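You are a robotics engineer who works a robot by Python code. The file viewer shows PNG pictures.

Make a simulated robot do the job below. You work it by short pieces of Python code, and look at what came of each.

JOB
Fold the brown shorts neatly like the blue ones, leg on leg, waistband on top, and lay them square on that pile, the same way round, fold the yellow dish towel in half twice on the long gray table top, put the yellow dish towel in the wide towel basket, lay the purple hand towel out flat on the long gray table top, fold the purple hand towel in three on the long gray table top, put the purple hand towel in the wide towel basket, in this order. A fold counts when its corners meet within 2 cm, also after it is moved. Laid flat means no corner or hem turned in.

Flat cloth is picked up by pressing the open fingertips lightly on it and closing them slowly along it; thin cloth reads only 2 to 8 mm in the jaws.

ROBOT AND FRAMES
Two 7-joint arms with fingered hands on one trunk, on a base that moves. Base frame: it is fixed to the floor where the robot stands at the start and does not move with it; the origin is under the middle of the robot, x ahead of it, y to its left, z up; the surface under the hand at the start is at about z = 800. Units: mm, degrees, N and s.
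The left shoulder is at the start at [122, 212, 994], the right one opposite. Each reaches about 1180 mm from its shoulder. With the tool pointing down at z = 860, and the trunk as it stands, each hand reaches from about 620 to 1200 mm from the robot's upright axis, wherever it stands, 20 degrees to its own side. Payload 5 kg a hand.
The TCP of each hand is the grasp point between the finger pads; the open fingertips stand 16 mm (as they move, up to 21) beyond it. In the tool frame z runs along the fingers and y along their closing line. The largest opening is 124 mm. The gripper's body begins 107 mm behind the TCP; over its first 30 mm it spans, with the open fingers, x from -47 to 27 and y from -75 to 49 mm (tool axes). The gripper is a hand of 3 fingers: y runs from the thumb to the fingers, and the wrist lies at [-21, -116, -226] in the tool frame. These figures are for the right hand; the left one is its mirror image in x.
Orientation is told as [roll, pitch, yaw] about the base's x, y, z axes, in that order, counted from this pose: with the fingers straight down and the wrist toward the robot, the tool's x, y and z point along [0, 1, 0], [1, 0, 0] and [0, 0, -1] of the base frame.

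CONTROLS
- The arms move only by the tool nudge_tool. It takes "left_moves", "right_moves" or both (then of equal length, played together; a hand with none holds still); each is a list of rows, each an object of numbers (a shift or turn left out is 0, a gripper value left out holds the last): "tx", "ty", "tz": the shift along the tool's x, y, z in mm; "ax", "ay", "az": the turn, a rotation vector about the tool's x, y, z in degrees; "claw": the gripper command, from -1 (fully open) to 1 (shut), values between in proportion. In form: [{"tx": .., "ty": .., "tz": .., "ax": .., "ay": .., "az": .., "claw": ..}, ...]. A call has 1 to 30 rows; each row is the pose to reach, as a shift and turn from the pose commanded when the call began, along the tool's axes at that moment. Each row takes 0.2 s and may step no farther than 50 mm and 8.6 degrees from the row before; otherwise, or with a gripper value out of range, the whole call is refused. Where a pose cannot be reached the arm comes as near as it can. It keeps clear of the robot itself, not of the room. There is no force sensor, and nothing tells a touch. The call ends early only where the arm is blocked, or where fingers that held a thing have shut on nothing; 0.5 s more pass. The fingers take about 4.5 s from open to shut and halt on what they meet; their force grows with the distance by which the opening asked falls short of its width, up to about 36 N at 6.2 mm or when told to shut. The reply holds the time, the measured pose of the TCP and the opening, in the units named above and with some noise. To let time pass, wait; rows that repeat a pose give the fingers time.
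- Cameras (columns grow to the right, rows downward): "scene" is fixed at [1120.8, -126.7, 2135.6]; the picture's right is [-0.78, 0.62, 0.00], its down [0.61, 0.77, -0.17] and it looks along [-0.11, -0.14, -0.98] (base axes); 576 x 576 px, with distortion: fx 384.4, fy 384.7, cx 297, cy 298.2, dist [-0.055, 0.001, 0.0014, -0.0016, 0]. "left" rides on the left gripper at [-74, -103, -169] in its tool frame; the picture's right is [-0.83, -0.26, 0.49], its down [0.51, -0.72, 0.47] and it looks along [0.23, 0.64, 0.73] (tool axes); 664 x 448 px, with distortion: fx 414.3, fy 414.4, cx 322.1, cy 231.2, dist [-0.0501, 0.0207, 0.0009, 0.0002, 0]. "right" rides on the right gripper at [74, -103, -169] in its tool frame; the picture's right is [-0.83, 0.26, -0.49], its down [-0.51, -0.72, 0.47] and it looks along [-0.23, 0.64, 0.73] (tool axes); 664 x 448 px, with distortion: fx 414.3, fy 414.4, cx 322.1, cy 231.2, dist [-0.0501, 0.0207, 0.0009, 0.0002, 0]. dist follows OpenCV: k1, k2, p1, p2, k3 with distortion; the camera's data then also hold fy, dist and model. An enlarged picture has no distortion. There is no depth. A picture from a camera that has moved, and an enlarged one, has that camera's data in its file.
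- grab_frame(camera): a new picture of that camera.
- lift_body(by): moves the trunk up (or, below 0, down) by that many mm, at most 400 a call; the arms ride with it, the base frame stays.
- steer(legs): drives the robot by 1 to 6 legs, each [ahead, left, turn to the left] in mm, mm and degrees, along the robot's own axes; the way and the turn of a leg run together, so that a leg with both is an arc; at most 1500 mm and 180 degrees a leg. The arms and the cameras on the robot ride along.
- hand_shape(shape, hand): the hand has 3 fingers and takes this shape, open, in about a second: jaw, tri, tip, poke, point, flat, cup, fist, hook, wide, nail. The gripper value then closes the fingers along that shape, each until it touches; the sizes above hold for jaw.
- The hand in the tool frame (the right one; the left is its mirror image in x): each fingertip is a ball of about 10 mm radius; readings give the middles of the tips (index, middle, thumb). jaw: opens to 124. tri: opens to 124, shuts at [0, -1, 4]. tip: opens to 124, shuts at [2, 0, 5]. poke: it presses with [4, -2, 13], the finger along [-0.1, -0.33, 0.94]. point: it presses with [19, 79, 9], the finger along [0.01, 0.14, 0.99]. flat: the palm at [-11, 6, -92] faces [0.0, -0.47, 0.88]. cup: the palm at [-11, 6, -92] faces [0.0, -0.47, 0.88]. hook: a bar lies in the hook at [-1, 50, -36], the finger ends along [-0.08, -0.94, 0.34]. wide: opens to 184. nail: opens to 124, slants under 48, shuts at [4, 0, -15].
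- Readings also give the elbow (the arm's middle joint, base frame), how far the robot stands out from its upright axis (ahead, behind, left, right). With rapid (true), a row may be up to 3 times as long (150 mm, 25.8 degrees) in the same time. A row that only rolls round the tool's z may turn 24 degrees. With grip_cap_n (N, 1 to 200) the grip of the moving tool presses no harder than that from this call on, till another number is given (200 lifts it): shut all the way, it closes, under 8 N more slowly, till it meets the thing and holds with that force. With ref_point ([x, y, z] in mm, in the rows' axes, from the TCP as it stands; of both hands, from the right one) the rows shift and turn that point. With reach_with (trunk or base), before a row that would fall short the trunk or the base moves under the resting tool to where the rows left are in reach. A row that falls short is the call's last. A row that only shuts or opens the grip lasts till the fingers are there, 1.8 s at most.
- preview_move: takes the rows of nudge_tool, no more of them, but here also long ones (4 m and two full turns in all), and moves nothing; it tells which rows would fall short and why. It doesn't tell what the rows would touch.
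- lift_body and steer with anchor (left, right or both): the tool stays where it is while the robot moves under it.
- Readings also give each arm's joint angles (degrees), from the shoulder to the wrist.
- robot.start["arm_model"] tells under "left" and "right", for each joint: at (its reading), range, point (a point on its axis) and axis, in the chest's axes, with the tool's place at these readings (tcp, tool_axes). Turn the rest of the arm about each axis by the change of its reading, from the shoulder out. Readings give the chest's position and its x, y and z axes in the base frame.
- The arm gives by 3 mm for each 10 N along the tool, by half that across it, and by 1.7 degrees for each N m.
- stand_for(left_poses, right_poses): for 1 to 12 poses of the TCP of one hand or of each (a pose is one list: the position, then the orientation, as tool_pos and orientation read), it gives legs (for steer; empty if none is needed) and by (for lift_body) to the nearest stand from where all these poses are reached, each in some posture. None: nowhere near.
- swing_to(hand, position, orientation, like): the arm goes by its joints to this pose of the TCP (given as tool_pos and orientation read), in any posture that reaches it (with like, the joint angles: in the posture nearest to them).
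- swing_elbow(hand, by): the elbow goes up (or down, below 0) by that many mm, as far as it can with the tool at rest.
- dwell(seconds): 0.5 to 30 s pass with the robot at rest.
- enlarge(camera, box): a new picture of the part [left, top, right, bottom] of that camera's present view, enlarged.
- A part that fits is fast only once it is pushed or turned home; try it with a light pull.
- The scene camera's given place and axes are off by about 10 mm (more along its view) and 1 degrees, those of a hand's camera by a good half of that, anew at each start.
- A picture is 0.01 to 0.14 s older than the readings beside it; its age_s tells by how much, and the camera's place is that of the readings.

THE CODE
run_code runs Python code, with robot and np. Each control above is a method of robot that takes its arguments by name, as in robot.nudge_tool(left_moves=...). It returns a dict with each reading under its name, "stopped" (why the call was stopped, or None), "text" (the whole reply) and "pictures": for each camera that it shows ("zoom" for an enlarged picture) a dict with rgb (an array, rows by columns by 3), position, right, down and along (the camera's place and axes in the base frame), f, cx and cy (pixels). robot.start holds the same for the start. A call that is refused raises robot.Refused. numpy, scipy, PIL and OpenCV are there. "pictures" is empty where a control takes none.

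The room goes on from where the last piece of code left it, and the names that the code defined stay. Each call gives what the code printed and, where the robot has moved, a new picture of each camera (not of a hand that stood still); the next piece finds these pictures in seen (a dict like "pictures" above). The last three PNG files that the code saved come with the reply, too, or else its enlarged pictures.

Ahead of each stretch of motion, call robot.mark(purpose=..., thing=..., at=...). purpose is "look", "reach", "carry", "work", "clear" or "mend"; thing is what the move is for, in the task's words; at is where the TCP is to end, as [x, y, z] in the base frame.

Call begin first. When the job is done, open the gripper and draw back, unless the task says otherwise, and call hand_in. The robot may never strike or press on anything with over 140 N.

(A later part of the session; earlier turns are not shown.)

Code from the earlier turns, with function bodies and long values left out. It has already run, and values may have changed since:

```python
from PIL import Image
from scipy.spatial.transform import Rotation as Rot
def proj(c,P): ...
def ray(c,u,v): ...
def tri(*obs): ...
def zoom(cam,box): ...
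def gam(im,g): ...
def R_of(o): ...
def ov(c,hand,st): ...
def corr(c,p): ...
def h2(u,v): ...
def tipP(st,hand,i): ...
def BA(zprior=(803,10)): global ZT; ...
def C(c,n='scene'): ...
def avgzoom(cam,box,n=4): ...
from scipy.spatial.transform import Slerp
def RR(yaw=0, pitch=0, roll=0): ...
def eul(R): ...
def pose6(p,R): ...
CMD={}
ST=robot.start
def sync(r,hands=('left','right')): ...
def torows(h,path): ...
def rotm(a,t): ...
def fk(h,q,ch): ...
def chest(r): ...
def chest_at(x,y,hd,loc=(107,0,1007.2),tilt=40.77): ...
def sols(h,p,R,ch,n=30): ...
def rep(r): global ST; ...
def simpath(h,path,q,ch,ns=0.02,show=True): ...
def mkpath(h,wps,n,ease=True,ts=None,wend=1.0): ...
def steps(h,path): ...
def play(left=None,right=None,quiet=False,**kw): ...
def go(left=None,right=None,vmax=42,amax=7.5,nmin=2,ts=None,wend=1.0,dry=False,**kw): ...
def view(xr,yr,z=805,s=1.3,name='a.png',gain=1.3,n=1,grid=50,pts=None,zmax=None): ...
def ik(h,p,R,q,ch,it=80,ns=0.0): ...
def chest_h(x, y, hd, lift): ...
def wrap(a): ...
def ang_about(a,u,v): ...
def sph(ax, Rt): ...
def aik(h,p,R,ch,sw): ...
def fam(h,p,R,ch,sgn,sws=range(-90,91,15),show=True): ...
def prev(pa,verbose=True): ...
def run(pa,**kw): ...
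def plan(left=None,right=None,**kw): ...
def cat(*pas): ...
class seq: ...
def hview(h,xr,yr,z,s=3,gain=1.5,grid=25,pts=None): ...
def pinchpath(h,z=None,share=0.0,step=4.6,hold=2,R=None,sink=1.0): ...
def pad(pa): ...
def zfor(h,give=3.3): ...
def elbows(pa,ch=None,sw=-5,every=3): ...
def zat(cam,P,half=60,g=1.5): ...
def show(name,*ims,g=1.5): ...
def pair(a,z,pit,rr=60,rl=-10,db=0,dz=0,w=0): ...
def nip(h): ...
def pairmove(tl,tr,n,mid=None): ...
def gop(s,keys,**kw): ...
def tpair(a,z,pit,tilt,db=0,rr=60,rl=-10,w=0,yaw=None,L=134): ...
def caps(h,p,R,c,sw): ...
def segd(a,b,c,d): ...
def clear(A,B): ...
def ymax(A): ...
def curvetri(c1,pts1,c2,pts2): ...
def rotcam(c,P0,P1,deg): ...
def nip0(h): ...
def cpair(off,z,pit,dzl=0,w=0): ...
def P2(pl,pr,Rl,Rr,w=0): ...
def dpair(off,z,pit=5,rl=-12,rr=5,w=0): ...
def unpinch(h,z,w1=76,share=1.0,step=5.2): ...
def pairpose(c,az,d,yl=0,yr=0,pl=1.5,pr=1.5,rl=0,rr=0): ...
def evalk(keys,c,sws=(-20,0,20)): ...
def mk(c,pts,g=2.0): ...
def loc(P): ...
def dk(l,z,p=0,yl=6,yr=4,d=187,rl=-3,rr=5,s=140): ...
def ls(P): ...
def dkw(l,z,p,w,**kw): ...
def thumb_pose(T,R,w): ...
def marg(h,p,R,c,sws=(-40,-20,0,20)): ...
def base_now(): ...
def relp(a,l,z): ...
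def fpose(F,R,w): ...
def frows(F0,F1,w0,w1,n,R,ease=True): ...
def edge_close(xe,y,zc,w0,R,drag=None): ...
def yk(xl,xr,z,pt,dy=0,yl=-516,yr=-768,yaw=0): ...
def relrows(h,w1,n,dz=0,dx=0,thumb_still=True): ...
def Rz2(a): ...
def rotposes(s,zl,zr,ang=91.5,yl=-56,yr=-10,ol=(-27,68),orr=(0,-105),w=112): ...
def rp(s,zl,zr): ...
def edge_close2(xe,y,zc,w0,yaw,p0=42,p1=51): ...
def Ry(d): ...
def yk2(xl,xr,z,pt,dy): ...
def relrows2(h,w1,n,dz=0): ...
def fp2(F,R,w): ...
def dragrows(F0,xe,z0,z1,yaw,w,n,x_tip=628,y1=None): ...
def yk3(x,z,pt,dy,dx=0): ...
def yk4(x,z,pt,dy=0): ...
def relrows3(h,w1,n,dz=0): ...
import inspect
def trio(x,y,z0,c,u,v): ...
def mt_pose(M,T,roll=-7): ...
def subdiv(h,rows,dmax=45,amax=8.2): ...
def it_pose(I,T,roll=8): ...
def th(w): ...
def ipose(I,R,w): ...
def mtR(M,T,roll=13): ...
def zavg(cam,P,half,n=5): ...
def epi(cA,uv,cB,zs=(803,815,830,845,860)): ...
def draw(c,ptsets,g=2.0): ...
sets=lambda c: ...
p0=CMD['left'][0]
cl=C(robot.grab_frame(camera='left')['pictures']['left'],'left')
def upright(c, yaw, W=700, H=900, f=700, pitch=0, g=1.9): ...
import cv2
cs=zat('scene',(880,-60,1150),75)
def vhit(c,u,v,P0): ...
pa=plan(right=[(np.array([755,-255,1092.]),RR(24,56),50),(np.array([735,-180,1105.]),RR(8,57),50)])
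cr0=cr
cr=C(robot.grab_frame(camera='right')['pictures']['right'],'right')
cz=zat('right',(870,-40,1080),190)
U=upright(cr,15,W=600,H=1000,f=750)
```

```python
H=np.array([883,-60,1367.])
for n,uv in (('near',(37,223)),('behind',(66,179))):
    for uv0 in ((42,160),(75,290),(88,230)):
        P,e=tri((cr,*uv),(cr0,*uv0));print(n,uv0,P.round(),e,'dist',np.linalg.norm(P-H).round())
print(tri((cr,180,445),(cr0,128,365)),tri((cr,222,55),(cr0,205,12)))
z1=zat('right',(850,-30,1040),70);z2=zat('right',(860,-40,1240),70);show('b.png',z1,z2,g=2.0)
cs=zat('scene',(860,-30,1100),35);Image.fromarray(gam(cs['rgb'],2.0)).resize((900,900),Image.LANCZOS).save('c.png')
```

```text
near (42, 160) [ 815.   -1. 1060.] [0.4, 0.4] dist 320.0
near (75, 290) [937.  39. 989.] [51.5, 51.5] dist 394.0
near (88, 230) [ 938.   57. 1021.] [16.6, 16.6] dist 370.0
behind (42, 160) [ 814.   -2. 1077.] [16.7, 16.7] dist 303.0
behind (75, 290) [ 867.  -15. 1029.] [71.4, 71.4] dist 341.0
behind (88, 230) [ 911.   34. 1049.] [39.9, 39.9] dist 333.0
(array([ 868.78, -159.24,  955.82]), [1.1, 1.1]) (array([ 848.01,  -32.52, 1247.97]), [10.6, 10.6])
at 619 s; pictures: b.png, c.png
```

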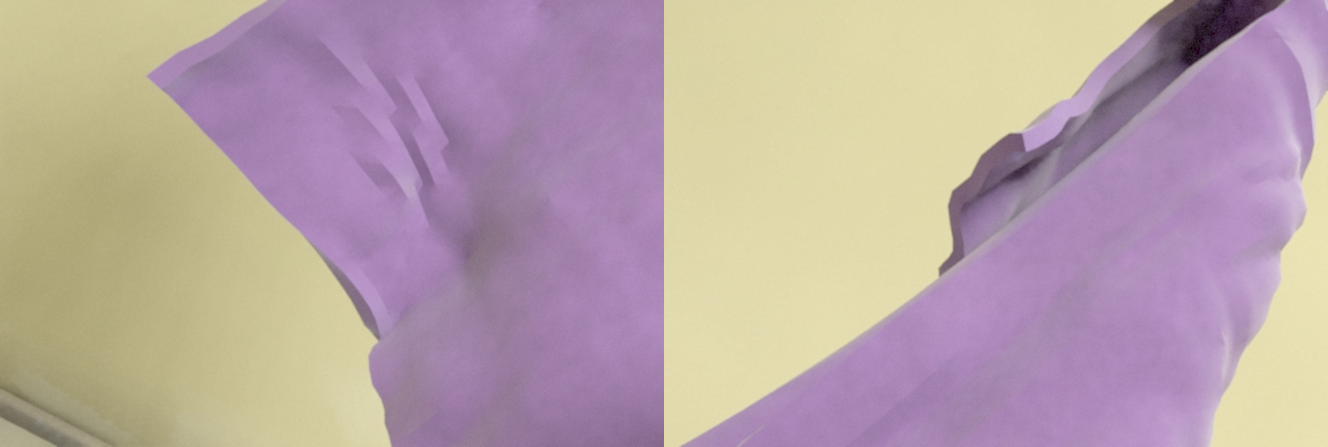

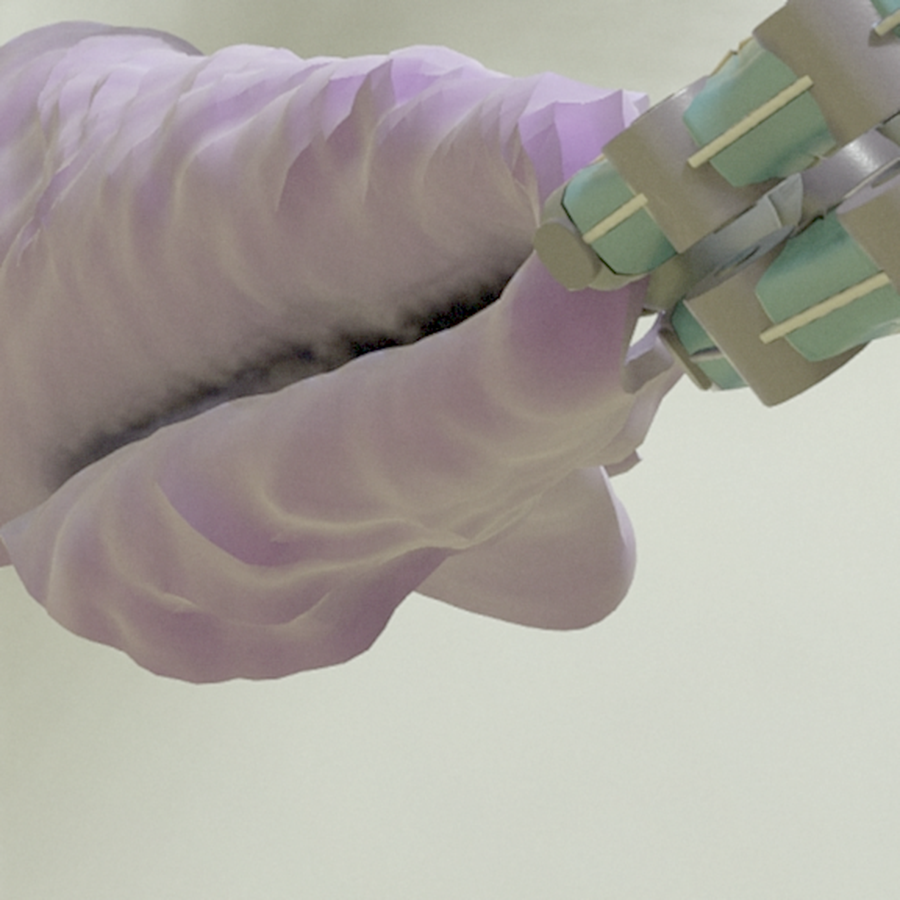

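```python
def RZY(az,el=0,side=1):
    # tool z toward azimuth az, raised by el; tool y horizontal, to the left (side=1) or right (side=-1) of it
    a=np.radians(az);e=np.radians(el);z=np.array([np.cos(a)*np.cos(e),np.sin(a)*np.cos(e),np.sin(e)]);y=side*np.array([-np.sin(a),np.cos(a),0]);return np.c_[np.cross(y,z),y,z]
ch=chest(ST)
Hn=np.array([935,-55,1385.]);RLn=RR(28,62)
print(marg('left',Hn,RLn,ch))
An=Hn+np.array([-89,11,-307.])
for az in (-10,-25):
    Rc=RZY(az,10);print(az,marg('right',An,Rc,ch),marg('right',An-Rc[:,2]*80,Rc,ch))
Rc=RZY(-20,8)
pa=plan(left=[(Hn,RLn,0)],right=[(np.array([745,-110,1085.]),RR(-4,78)@Rot.from_euler('z',-45,degrees=True).as_matrix(),48),(An-Rc[:,2]*85,Rc,46)],vmax=30,nmin=14)
print(len(pa['left']),evalk(list(zip(pa['left'],pa['right']))[::3]+[(pa['left'][-1],pa['right'][-1])],ch));print(prev(pa))
```

```text
[(-40, 24, -90), (-20, 18, -96), (0, 16, -98), (20, 18, -96)]
-10 [(-40, 36, -42), (-20, 36, -52), (0, 36, -61), (20, 28, -69)] [(-40, 28, -50), (-20, 28, -61), (0, 28, -71), (20, 26, -80)]
-25 [(-40, 36, -61), (-20, 39, -71), (0, 35, -79), (20, 29, -85)] [(-40, 34, -69), (-20, 34, -80), (0, 25, -89), (20, 19, -95)]
17 [(26, 11, 132, 447, 377), (28, 13, 122, 430, 360), (30, 17, 129, 405, 335), (28, 20, 144, 375, 305), (21, 25, 159, 346, 276), (17, 30, 171, 324, 254), (16, 31, 174, 319, 249)]
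17 rows: every row is in reach
True
at 619 s; pictures: scene
```

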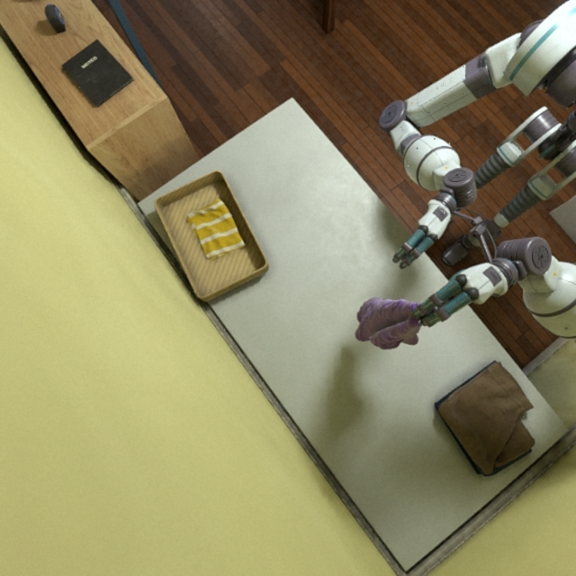

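```python
robot.mark(purpose='reach',thing='corner of the purple hand towel',at=[846,-44,1078])
r=run(pa)
r=robot.dwell(seconds=1.5);rep(r)
cr=C(robot.grab_frame(camera='right')['pictures']['right'],'right')
cl=C(robot.grab_frame(camera='left')['pictures']['left'],'left')
show('b.png',cr,cl,g=1.8)
zs=zavg('scene',[870,-50,1150],70,3)
show('a.png',zs)
print(proj(cr,An),proj(cl,An),proj(zs,An))
```

```text
{"left joints allow a turn about the tool's z of": [260.0, -50.0], "right joints allow a turn about the tool's z of": [190.0, -110.0]}
t 623.2 stopped None
left [935.9, -56.3, 1384.7] [-0.4, -62.0, 28.4] w 0.0 err [ 0.9 -1.3 -0.3] q [105.9, 25.1, -63.2, 100.5, -16.8, -95.6, 64.8] el [545.0, 217.8, 1212.0] tips [[-9.2, 11.1, 6.0], [14.7, -0.5, 0.0], [-1.8, -1.5, 1.3]]
right [767.0, -15.4, 1066.2] [-97.8, 0.1, 69.9] w 48.2 err [ 0.1 -0.2  0. ] q [77.3, 16.5, -79.1, 112.7, -36.6, -71.2, -15.4] el [479.2, -482.0, 985.0] tips [[9.7, 33.4, 5.4], [-15.9, 33.8, 5.2], [0.4, -35.2, 3.2]]
base [36.9, -170.4, 0.4] chest [84.7, -170.0, 1274.1] [0.9071, 0.0042, -0.4209] [-457.0, 106.0]
t 624.9 stopped None
left [935.9, -56.3, 1384.7] [-0.4, -62.0, 28.4] w 0.0 err [ 0.9 -1.3 -0.3] q [105.9, 25.1, -63.2, 100.5, -16.8, -95.6, 64.8] el [545.0, 217.8, 1212.0] tips [[-9.2, 11.1, 6.0], [14.7, -0.5, 0.0], [-1.8, -1.5, 1.3]]
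right [767.0, -15.4, 1066.2] [-97.8, 0.1, 69.9] w 48.2 err [ 0.1 -0.2  0. ] q [77.3, 16.5, -79.1, 112.7, -36.6, -71.2, -15.4] el [479.2, -482.0, 985.0] tips [[9.7, 33.4, 5.4], [-15.9, 33.8, 5.2], [0.4, -35.2, 3.2]]
base [36.9, -170.4, 0.4] chest [84.7, -170.1, 1274.1] [0.9071, 0.0042, -0.4209] [-457.0, 106.0]
[256.24 350.34] [2139.33 7839.08] [290.46 285.96]
at 625 s; pictures: scene, right, left, b.png, a.png
```

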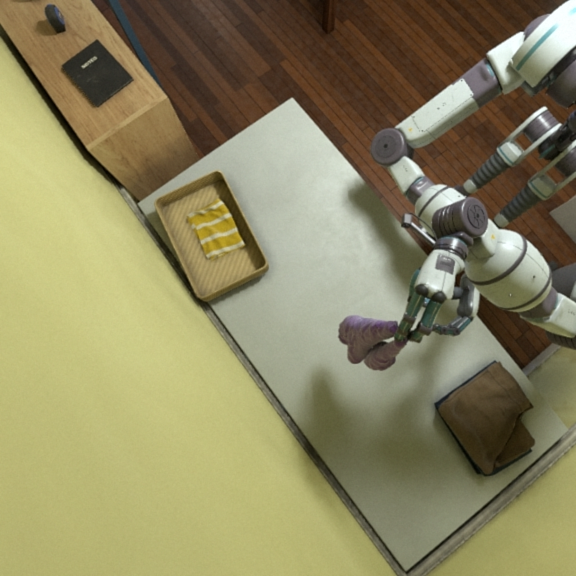

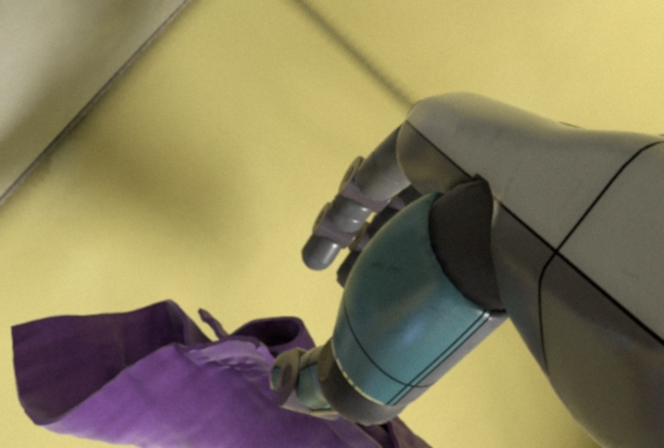

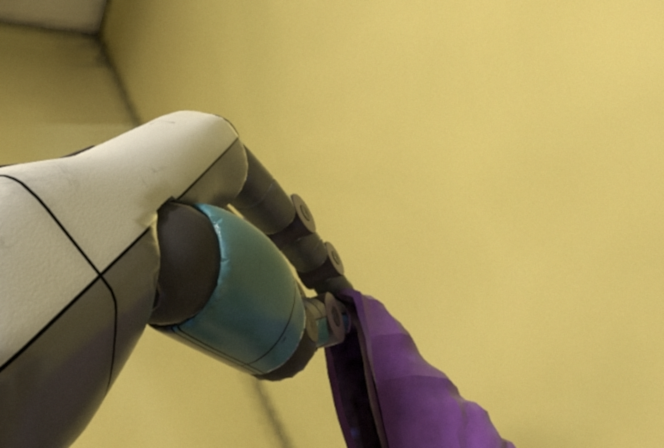

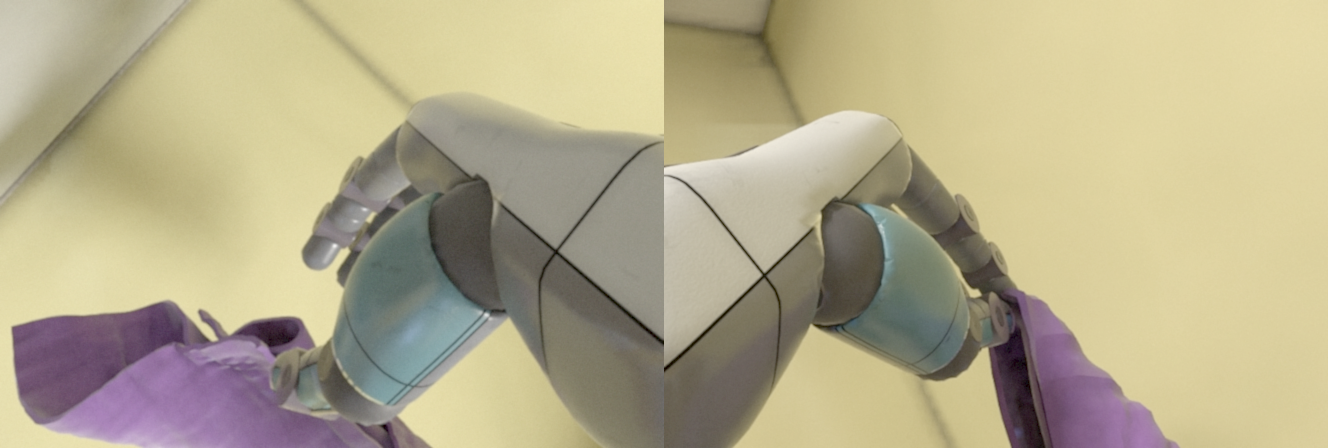

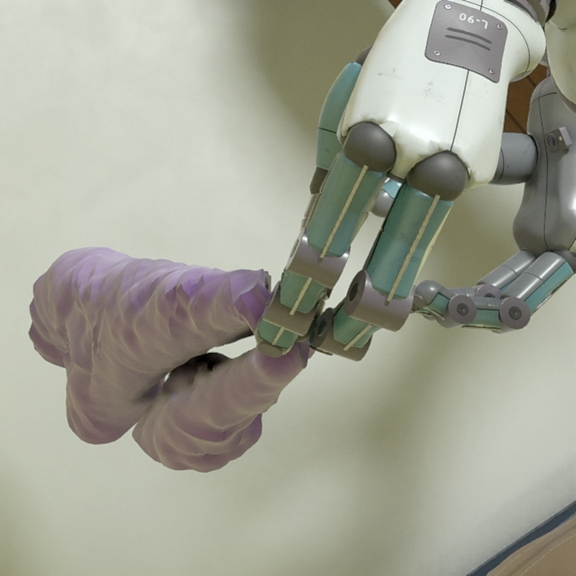

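```python
z1=C(zoom('right',[120,250,420,448]),'right')
z1a=[C(zoom('right',[120,250,420,448]),'right')['rgb'] for _ in range(3)]
z1['rgb']=np.mean(z1a,0).astype(np.uint8)
show('a.png',z1,g=1.6)
print(cr['position'],cr['along'],cr['right'],cr['down'])
u=upright(cr,15,W=900,H=900,f=500,pitch=5)
Image.fromarray(u['rgb']).save('b.png')
print(proj(z1,An),proj(u,An))
```

```text
[576.49 -60.18 975.68] [0.87 0.37 0.33] [-0.48  0.46  0.75] [ 0.13 -0.81  0.57]
[304.4  222.87] [549.34 305.23]
at 625 s; pictures: a.png, b.png
```

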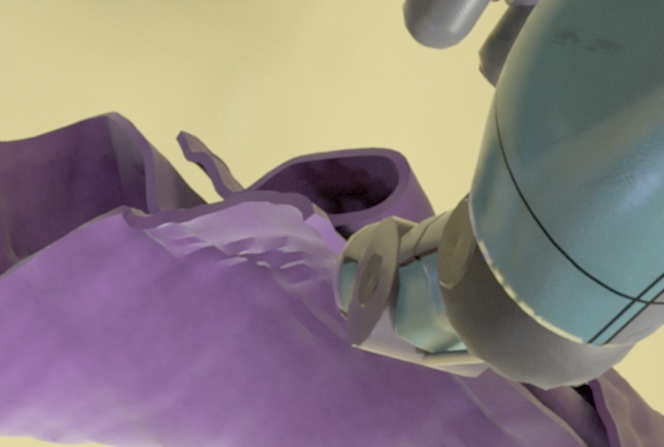

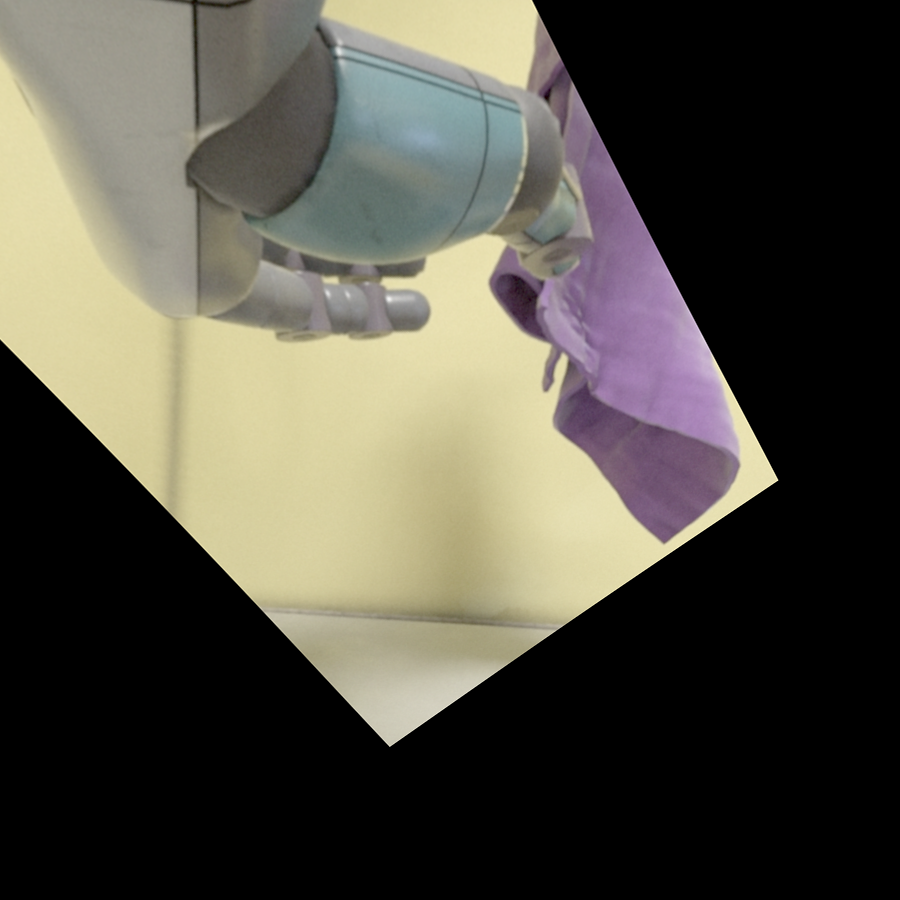

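```python
zA=zavg('right',An,42,5)
show('a.png',zA,g=1.4)
u1=upright(zA,3,W=700,H=800,f=2400,pitch=17,g=1.4);Image.fromarray(u1['rgb']).save('b.png')
print(proj(zA,An),proj(u1,An))
zs=zavg('scene',[860,-50,1080],35,5);show('c.png',zs,g=1.7);print(proj(zs,An))
```

```text
[335.27 223.24] [332.9  242.46]
[331.79 277.11]
at 625 s; pictures: a.png, b.png, c.png
```

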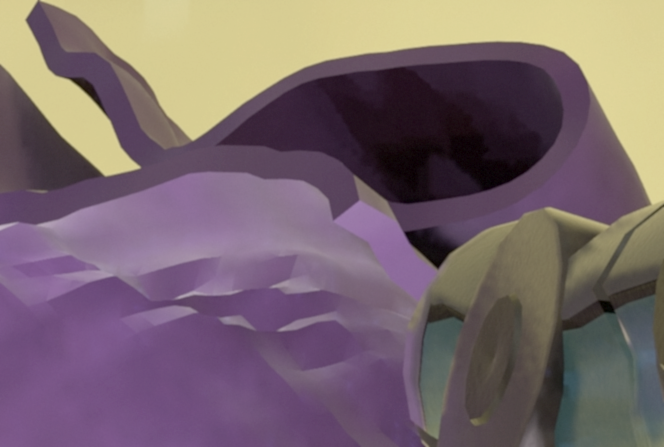

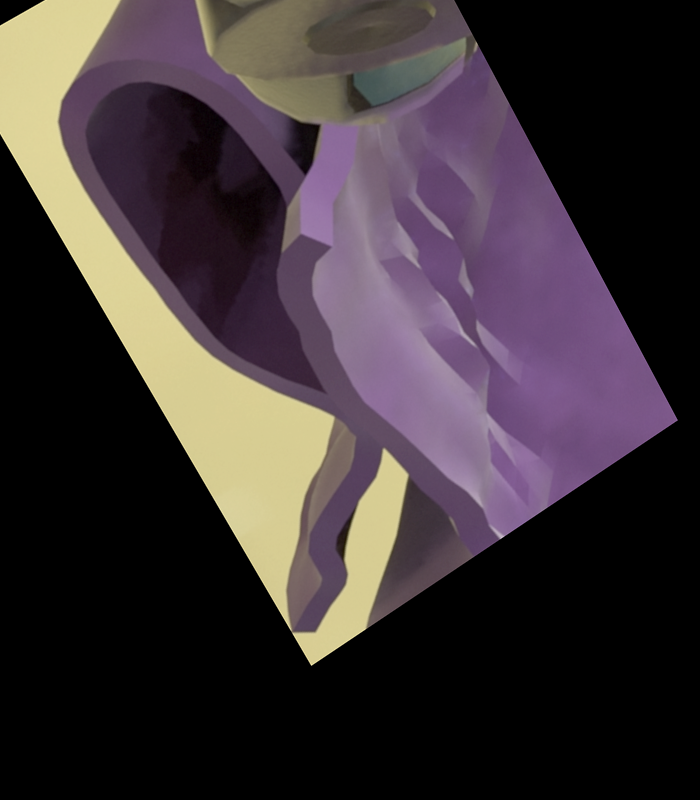

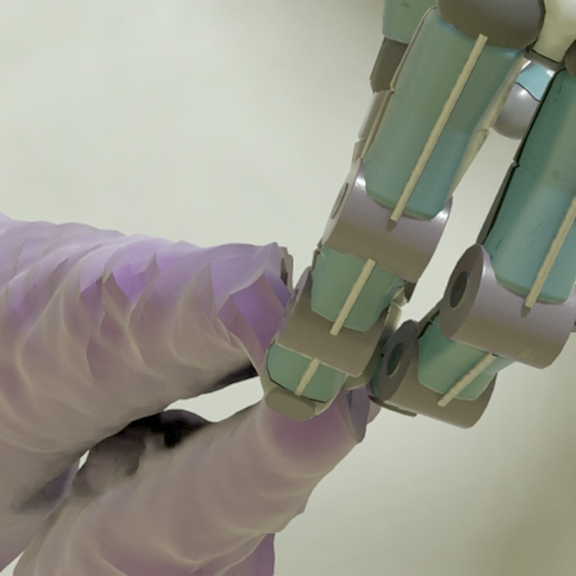

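```python
d=ray(zA,346,210);o=np.array(zA['position']);A1=o+d*((An-o)@d);print(A1,np.linalg.norm(A1-CMD['left'][0]))
Pg=A1+np.array([21,-5,9.]);Rc=CMD['right'][1]
robot.mark(purpose='reach',thing='corner of the purple hand towel',at=[round(v) for v in Pg])
pa=plan(right=[(Pg,Rc,38)],nmin=5);r=run(pa)
zB=zavg('right',A1,60,4)
show('a.png',zB,g=1.6);print(proj(zB,A1))
zs=zavg('scene',[860,-50,1080],45,3);show('c.png',zs,g=1.7);print(proj(zs,A1))
```

```text
[ 845.75  -41.98 1078.29] 319.69217043412726
{"right joints allow a turn about the tool's z of": [180.0, -100.0]}
t 626.6 stopped None
left [935.8, -56.5, 1384.4] [-0.4, -62.0, 28.4] w 0.0 err [ 0.8 -1.5 -0.6] q [105.9, 25.1, -63.2, 100.5, -16.8, -95.6, 64.8] el [545.1, 217.9, 1211.1] tips [[-9.2, 11.1, 6.0], [14.7, -0.5, 0.0], [-1.8, -1.5, 1.3]]
right [867.4, -48.0, 1087.4] [-97.8, 0.1, 69.9] w 38.8 err [ 0.6 -1.   0.1] q [82.4, 19.0, -75.5, 104.0, -31.3, -61.2, -12.1] el [500.1, -503.0, 1023.0] tips [[8.5, 28.5, 5.1], [-16.5, 29.5, 5.2], [0.2, -29.7, 3.1]]
base [36.9, -170.4, 0.4] chest [84.6, -170.1, 1274.0] [0.9071, 0.0042, -0.421] [-457.0, 106.0]
[334.4  224.19]
[324.82 282.79]
at 629 s; pictures: scene, right, a.png, c.png
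```

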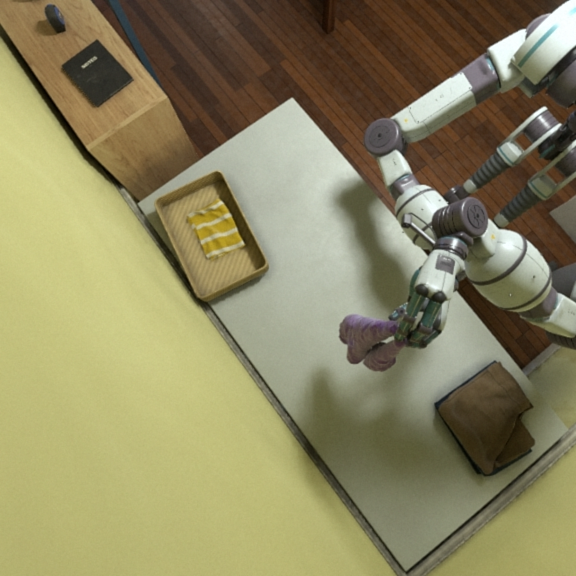

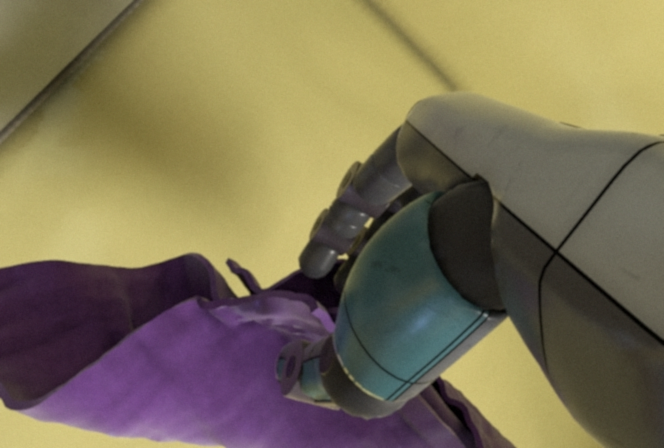

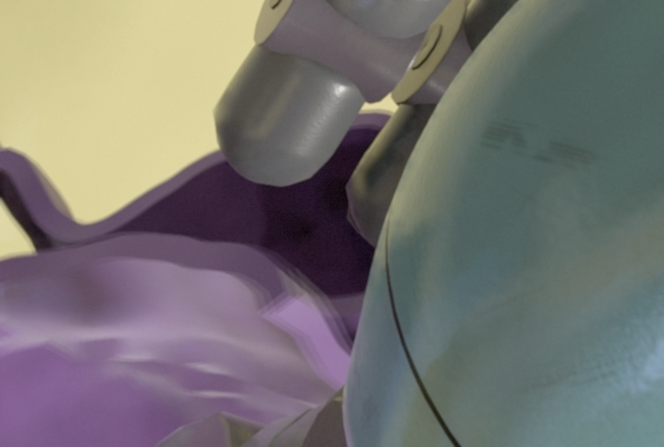

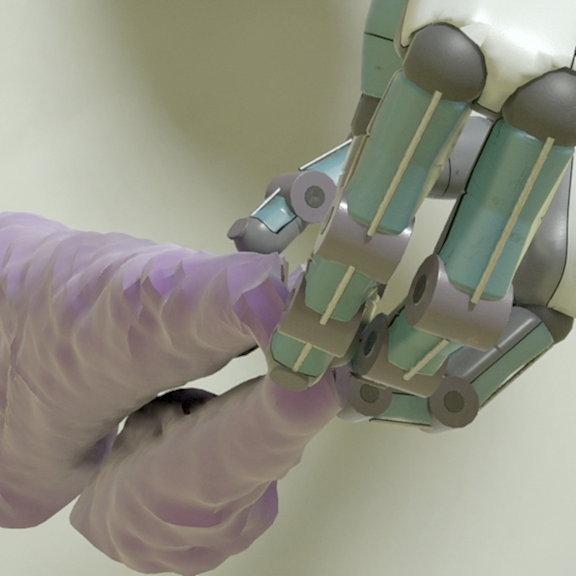

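```python
A2,res=tri((zA,346,210),(zB,277,303));print(A2,res,np.linalg.norm(A2-CMD['left'][0]))
ims=[]
for i in range(3):
    z=zat('right',A2,45);ims.append(z);print(proj(z,A2))
show('a.png',ims[0],ims[2],g=1.5)
p,R,w=CMD['right'];print(R.T@(A2-np.array(ST['right_tool_pos'])))
```

```text
[ 912.51  -38.39 1105.69] [2.1, 2.1] 280.7071232346588
[334.21 226.6 ]
[334.21 226.6 ]
[334.21 226.6 ]
[-12.67  24.46  41.27]
at 629 s; pictures: a.png
```

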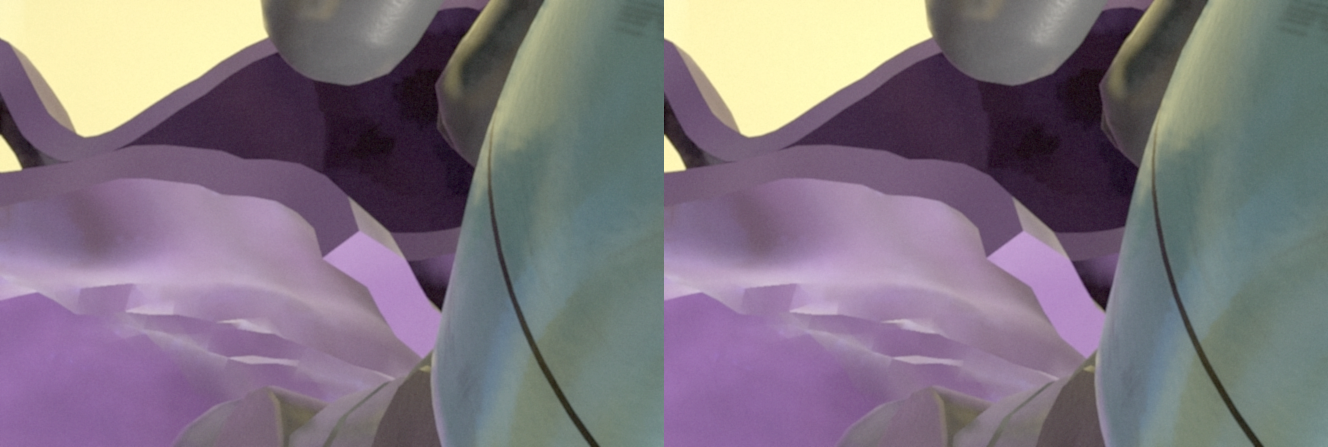

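```python
z=ims[2];o=np.array(z['position']);d=ray(z,341,245)
ang2=np.arccos(ray(z,359,231)@ray(z,323,258));ang1=np.arccos(ray(zA,358,200)@ray(zA,334,220));print(ang1,ang2,ang1*np.linalg.norm(A1-np.array(zA['position'])))
for t in range(160,280,15):
    P=o+d*t;print(t,P.round(),'to hold',np.linalg.norm(P-CMD['left'][0]).round(),'thick',(ang2*t).round(2),'tool',(R.T@(P-np.array(ST['right_tool_pos']))).round(), 'dev from first ray',np.linalg.norm(np.cross(P-np.array(zA['position']),ray(zA,346,210))).round(1))
cr2=C(robot.grab_frame(camera='right')['pictures']['right'],'right')
print(tri((cr,201,310),(cr2,228,261)),tri((cr,170,300),(cr2,193,254)),tri((cr,175,344),(cr2,198,297)),tri((cr,297,318),(cr2,345,268)))
z2=zavg('right',[890,-60,1080],110,3);show('a.png',z2,g=1.6)
```

```text
0.013165680949669217 0.021454242408484737 3.801206425724182
160 [ 819.  -61. 1064.] to hold 342.0 thick 3.43 tool [ 18. -29. -44.] dev from first ray 17.4
175 [ 832.  -58. 1070.] to hold 332.0 thick 3.75 tool [ 13. -21. -32.] dev from first ray 15.2
190 [ 845.  -55. 1076.] to hold 322.0 thick 4.08 tool [  9. -14. -20.] dev from first ray 13.0
205 [ 859.  -52. 1082.] to hold 312.0 thick 4.4 tool [ 4. -7. -8.] dev from first ray 10.8
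220 [ 872.  -49. 1089.] to hold 303.0 thick 4.72 tool [-1.  1.  5.] dev from first ray 8.7
235 [ 885.  -46. 1095.] to hold 294.0 thick 5.04 tool [-5.  8. 17.] dev from first ray 6.9
250 [ 898.  -43. 1101.] to hold 286.0 thick 5.36 tool [-10.  15.  29.] dev from first ray 5.3
265 [ 912.  -40. 1107.] to hold 279.0 thick 5.69 tool [-14.  23.  41.] dev from first ray 4.5
(array([ 978.56,  -30.38, 1058.62]), [1.2, 1.2]) (array([1010.47,  -34.94, 1036.09]), [1.2, 1.2]) (array([ 941.33,  -67.14, 1047.57]), [1.3, 1.3]) (array([ 947.74,    7.94, 1133.63]), [3.3, 3.3])
at 629 s; pictures: a.png
```

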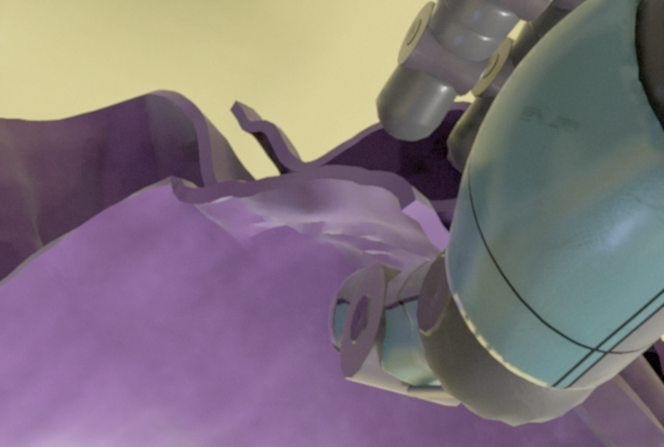

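```python
r=robot.dwell(seconds=1.0);rep(r)
za=zat('right',A2,45)
zb=zavg('scene',[860,-50,1080],45,3)
show('a.png',za,zb,g=1.6)
```

```text
t 629.6 stopped None
left [935.9, -56.3, 1384.7] [-0.4, -62.0, 28.4] w 0.0 err [ 0.9 -1.3 -0.3] q [105.9, 25.1, -63.2, 100.5, -16.8, -95.7, 64.8] el [545.1, 217.9, 1211.1] tips [[-9.2, 11.1, 6.0], [14.7, -0.5, 0.0], [-1.8, -1.5, 1.3]]
right [867.4, -47.9, 1087.6] [-97.8, 0.1, 69.9] w 38.8 err [ 0.6 -0.9  0.3] q [82.4, 19.0, -75.5, 104.1, -31.2, -61.2, -12.2] el [500.0, -503.0, 1024.0] tips [[8.5, 28.5, 5.1], [-16.5, 29.5, 5.2], [0.2, -29.7, 3.1]]
base [36.9, -170.4, 0.4] chest [84.7, -170.1, 1274.0] [0.907, 0.0042, -0.421] [-457.0, 106.0]
at 630 s; pictures: scene, a.png
```

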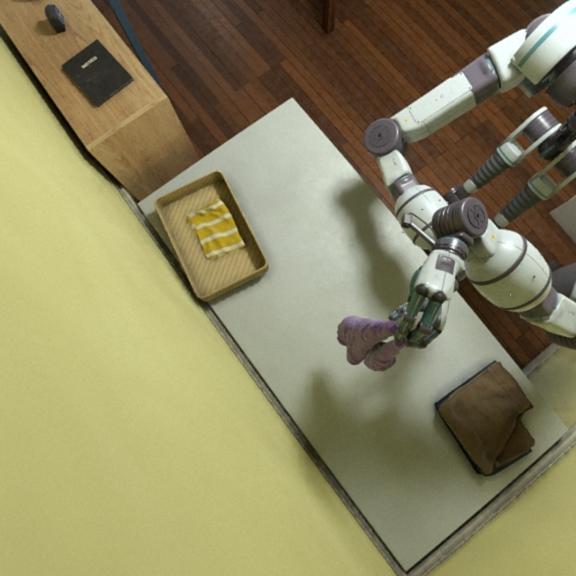

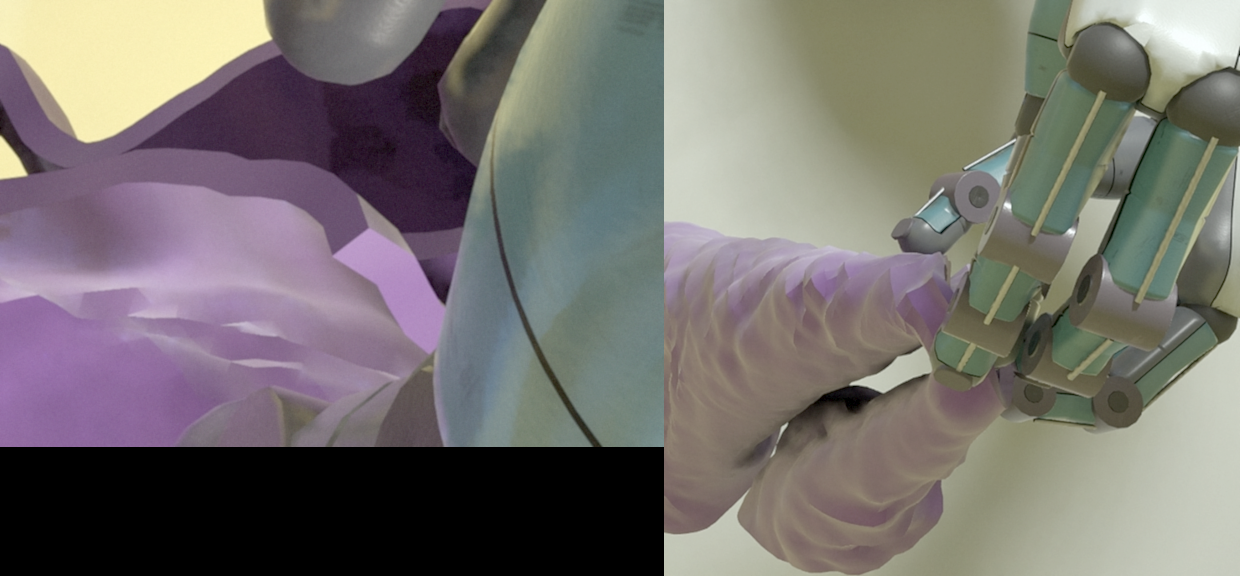

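```python
p,R,w=CMD['right']
robot.mark(purpose='reach',thing='corner of the purple hand towel',at=[round(v) for v in p-R[:,1]*6])
ws=[32.5,27,21.5,16,10.5,5,0,0,0]
rows=[(p-R[:,1]*6*min(1,(i+1)/6),R,w_) for i,w_ in enumerate(ws)]
r=play(right=rows)
za=zavg('right',CMD['right'][0],70,3)
show('a.png',za,g=1.6)
```

```text
{"right joints allow a turn about the tool's z of": [180.0, -100.0]}
t 632.4 stopped None
left [935.9, -56.2, 1384.7] [-0.4, -62.0, 28.4] w 0.0 err [ 0.9 -1.2 -0.3] q [105.9, 25.1, -63.2, 100.5, -16.8, -95.7, 64.8] el [545.1, 217.9, 1211.1] tips [[-9.2, 11.1, 6.0], [14.7, -0.5, 0.0], [-1.8, -1.5, 1.3]]
right [865.3, -53.2, 1088.2] [-97.8, 0.1, 69.9] w 3.0 err [ 0.6 -0.6  0.9] q [82.2, 19.7, -75.4, 104.8, -31.2, -61.2, -12.3] el [497.9, -508.0, 1022.7] tips [[7.8, 7.3, 2.9], [-15.8, 10.6, 3.2], [-4.2, -3.2, 0.0]]
base [36.9, -170.4, 0.4] chest [84.7, -170.0, 1274.0] [0.9071, 0.0042, -0.421] [-457.0, 106.0]
at 634 s; pictures: scene, right, a.png
```

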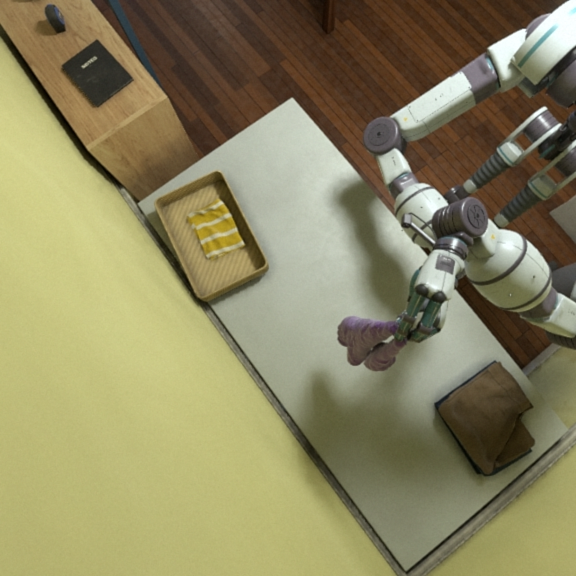

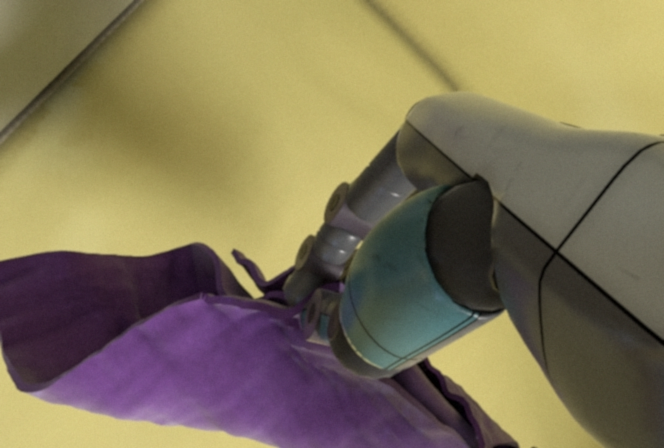

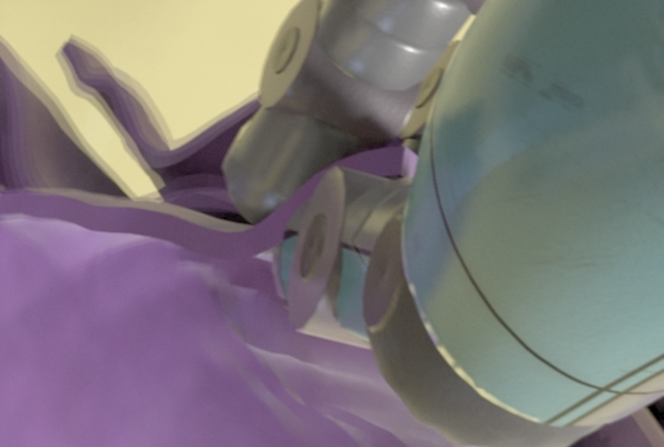

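```python
ch=chest(ST)
for R_ in [RR(0,45,30),RR(0,60,20),RR(5,62,0),RR(0,60,30),RR(-10,60,20)]:
    print(marg('right',[880,-280,1400],R_,ch), R_[:,2].round(2),R_[:,1].round(2))
keys=[((CMD['left'][0],CMD['left'][1]),(CMD['right'][0],CMD['right'][1])),
 (([960,-80,1360],RR(10,62)),([865,-120,1160],RR(0,66,10))),
 (([880,60,1330],RR(0,62)),([870,-190,1240],RR(0,64,12))),
 (([780,0,1200],RR(-5,60)),([878,-260,1350],RR(0,62,15))),
 (([735,-150,1085],RR(-8,57)),([880,-280,1400],RR(0,60,15)))]
keys=[tuple((np.array(a[0],float),a[1]) for a in k) for k in keys]
print(evalk(keys,ch))
```

```text
[(-40, 35, -56), (-20, 35, -45), (0, 35, -34), (20, 16, -26)] [ 0.61  0.5  -0.61] [0.71 0.   0.71]
[(-40, 29, -53), (-20, 29, -48), (0, 29, -45), (20, 15, -44)] [ 0.81  0.34 -0.47] [0.5  0.   0.87]
[(-40, 27, -66), (-20, 27, -64), (0, 27, -62), (20, 18, -60)] [ 0.88  0.08 -0.47] [0.47 0.04 0.88]
[(-40, 31, -42), (-20, 31, -35), (0, 31, -32), (20, 15, -34)] [ 0.75  0.5  -0.43] [ 0.5  -0.    0.87]
[(-40, 27, -64), (-20, 27, -62), (0, 27, -60), (20, 18, -58)] [ 0.86  0.2  -0.47] [ 0.49 -0.09  0.87]
[(16, 39, 141, 319, 249), (37, 30, 48, 360, 290), (25, 26, 127, 509, 439), (10, 26, 191, 519, 449), (11, 28, 219, 413, 343)]
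at 634 s; pictures: none, as the robot has not moved
```

```python
L=[([955,-75,1365],RR(14,62),0),([945,-60,1355],RR(10,62),26),([870,55,1325],RR(0,62),46),([775,0,1200],RR(-5,62),50),([730,-140,1090],RR(-8,60),50)]
Rr=[([865,-105,1150],RR(-3,70,12),0),([866,-130,1180],RR(0,66,16),0),([870,-195,1245],RR(0,64,18),0),([878,-262,1355],RR(0,62,20),0),([880,-280,1400],RR(0,60,20),0)]
pa=plan(left=L,right=Rr,ts=[0.36,0.52,0.68,0.85,1.0],vmax=45,amax=8.3)
print(len(pa['left']),[round(a[2]) for a in pa['left']]);prev(pa);elbows(pa)
```

```text
40 [0, 0, 0, 0, 0, 0, 0, 0, 0, 0, 0, 0, 0, 0, 0, 2, 7, 12, 18, 23, 27, 31, 35, 39, 43, 46, 47, 48, 48, 49, 49, 50, 50, 50, 50, 50, 50, 50, 50, 50]
40 rows: every row is in reach
left (margin, elbow y) [(17, 246), (19, 246), (22, 250), (25, 257), (29, 268), (33, 280), (35, 297), (34, 341), (25, 429), (17, 451), (11, 451), (8, 433), (8, 396), (10, 356), (10, 356)]
right (margin, elbow y) [(38, -521), (37, -532), (36, -547), (34, -563), (33, -579), (32, -594), (30, -621), (28, -650), (26, -686), (26, -716), (27, -735), (28, -741), (28, -744), (29, -744), (29, -744)]
at 635 s; pictures: scene
```

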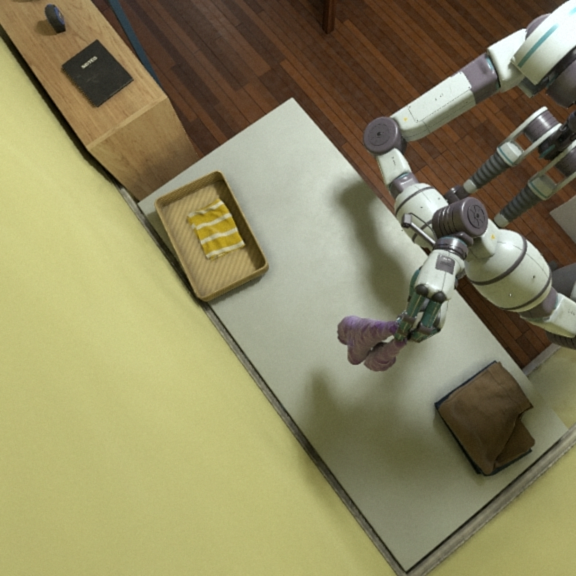

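```python
def retime(paths,vmax=46,amax=8.3,wmax=5.6,ramp=3):
    # paths: dict h-> dense list; resample so that every row is near a limit, with soft ends
    hs=list(paths);D={h:[CMD[h]]+list(paths[h]) for h in hs};N=len(D[hs[0]])
    c=np.zeros(N)
    for i in range(1,N):
        c[i]=max(max(np.linalg.norm(D[h][i][0]-D[h][i-1][0])/vmax,np.degrees(Rot.from_matrix(D[h][i-1][1].T@D[h][i][1]).magnitude())/amax,abs(D[h][i][2]-D[h][i-1][2])/wmax) for h in hs)+1e-6
    s=np.cumsum(c);n=int(np.ceil(s[-1]))
    while True:
        v=np.array([min(1,(i+1)/ramp,(n-i)/ramp) for i in range(n)])
        if v.sum()>=s[-1]:break
        n+=1
    t=np.cumsum(v)/v.sum()*s[-1];t[-1]=s[-1];out={}
    for h in hs:
        P=np.array([a[0] for a in D[h]]);sl=Slerp(s,Rot.from_matrix([a[1] for a in D[h]]))(np.clip(t,0,s[-1])).as_matrix()
        out[h]=[(np.array([np.interp(x,s,P[:,k]) for k in range(3)]),sl[i],float(np.interp(x,s,[a[2] for a in D[h]]))) for i,x in enumerate(t)]
    return out
dense={'left':mkpath('left',L,200,ease=False,ts=[0.36,0.52,0.68,0.85,1.0]),'right':mkpath('right',Rr,200,ease=False,ts=[0.36,0.52,0.68,0.85,1.0])}
pa=retime(dense,ramp=2);print(len(pa['left']))
robot.mark(purpose='work',thing='purple hand towel',at=[880,-280,1400])
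r=run(pa)
r=robot.dwell(seconds=1.5);rep(r)
cl=C(robot.grab_frame(camera='left')['pictures']['left'],'left')
u=upright(cl,-35,W=900,H=900,f=500,pitch=0);Image.fromarray(u['rgb']).save('b.png')
zs=zavg('scene',[880,-280,1150],70,3);show('a.png',zs)
```

```text
29
{"left joints allow a turn about the tool's z of": [130.0, -130.0], "right joints allow a turn about the tool's z of": [90.0, -50.0]}
t 640.8 stopped None
left [730.4, -140.4, 1090.1] [0.2, -60.0, -8.0] w 48.6 err [ 0.4 -0.4  0.1] q [72.4, 42.2, -68.9, 133.2, -32.4, -72.5, 78.3] el [387.0, 340.1, 1020.1] tips [[-9.2, 35.8, 4.6], [15.6, 33.8, 4.8], [-0.2, -36.5, 3.8]]
right [881.0, -280.9, 1400.2] [19.8, -60.2, 0.1] w 1.6 err [ 1.  -0.9  0.2] q [86.1, 36.4, -32.6, 114.5, 17.7, -53.7, 50.6] el [467.1, -649.1, 1100.0] tips [[9.6, 6.6, 4.1], [-15.0, 10.8, 4.4], [-1.8, -2.4, 1.3]]
base [36.9, -170.4, 0.4] chest [84.8, -169.9, 1273.1] [0.9066, 0.0043, -0.4219] [-457.0, 106.0]
t 642.5 stopped None
left [730.5, -140.5, 1090.0] [0.1, -59.9, -8.0] w 48.6 err [ 0.5 -0.5  0. ] q [72.4, 42.2, -68.9, 133.2, -32.3, -72.4, 78.3] el [387.0, 340.1, 1020.1] tips [[-9.2, 35.8, 4.6], [15.6, 33.8, 4.8], [-0.2, -36.5, 3.8]]
right [880.8, -280.7, 1400.0] [20.2, -59.8, -0.3] w 1.6 err [ 0.8 -0.7  0. ] q [86.2, 36.4, -32.6, 114.5, 17.9, -54.1, 50.7] el [467.2, -647.9, 1100.1] tips [[9.6, 6.6, 4.1], [-15.0, 10.8, 4.4], [-1.8, -2.4, 1.3]]
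base [36.9, -170.4, 0.4] chest [84.8, -170.0, 1273.0] [0.9066, 0.0042, -0.4219] [-457.0, 106.0]
at 645 s; pictures: scene, right, left, b.png, a.png
```

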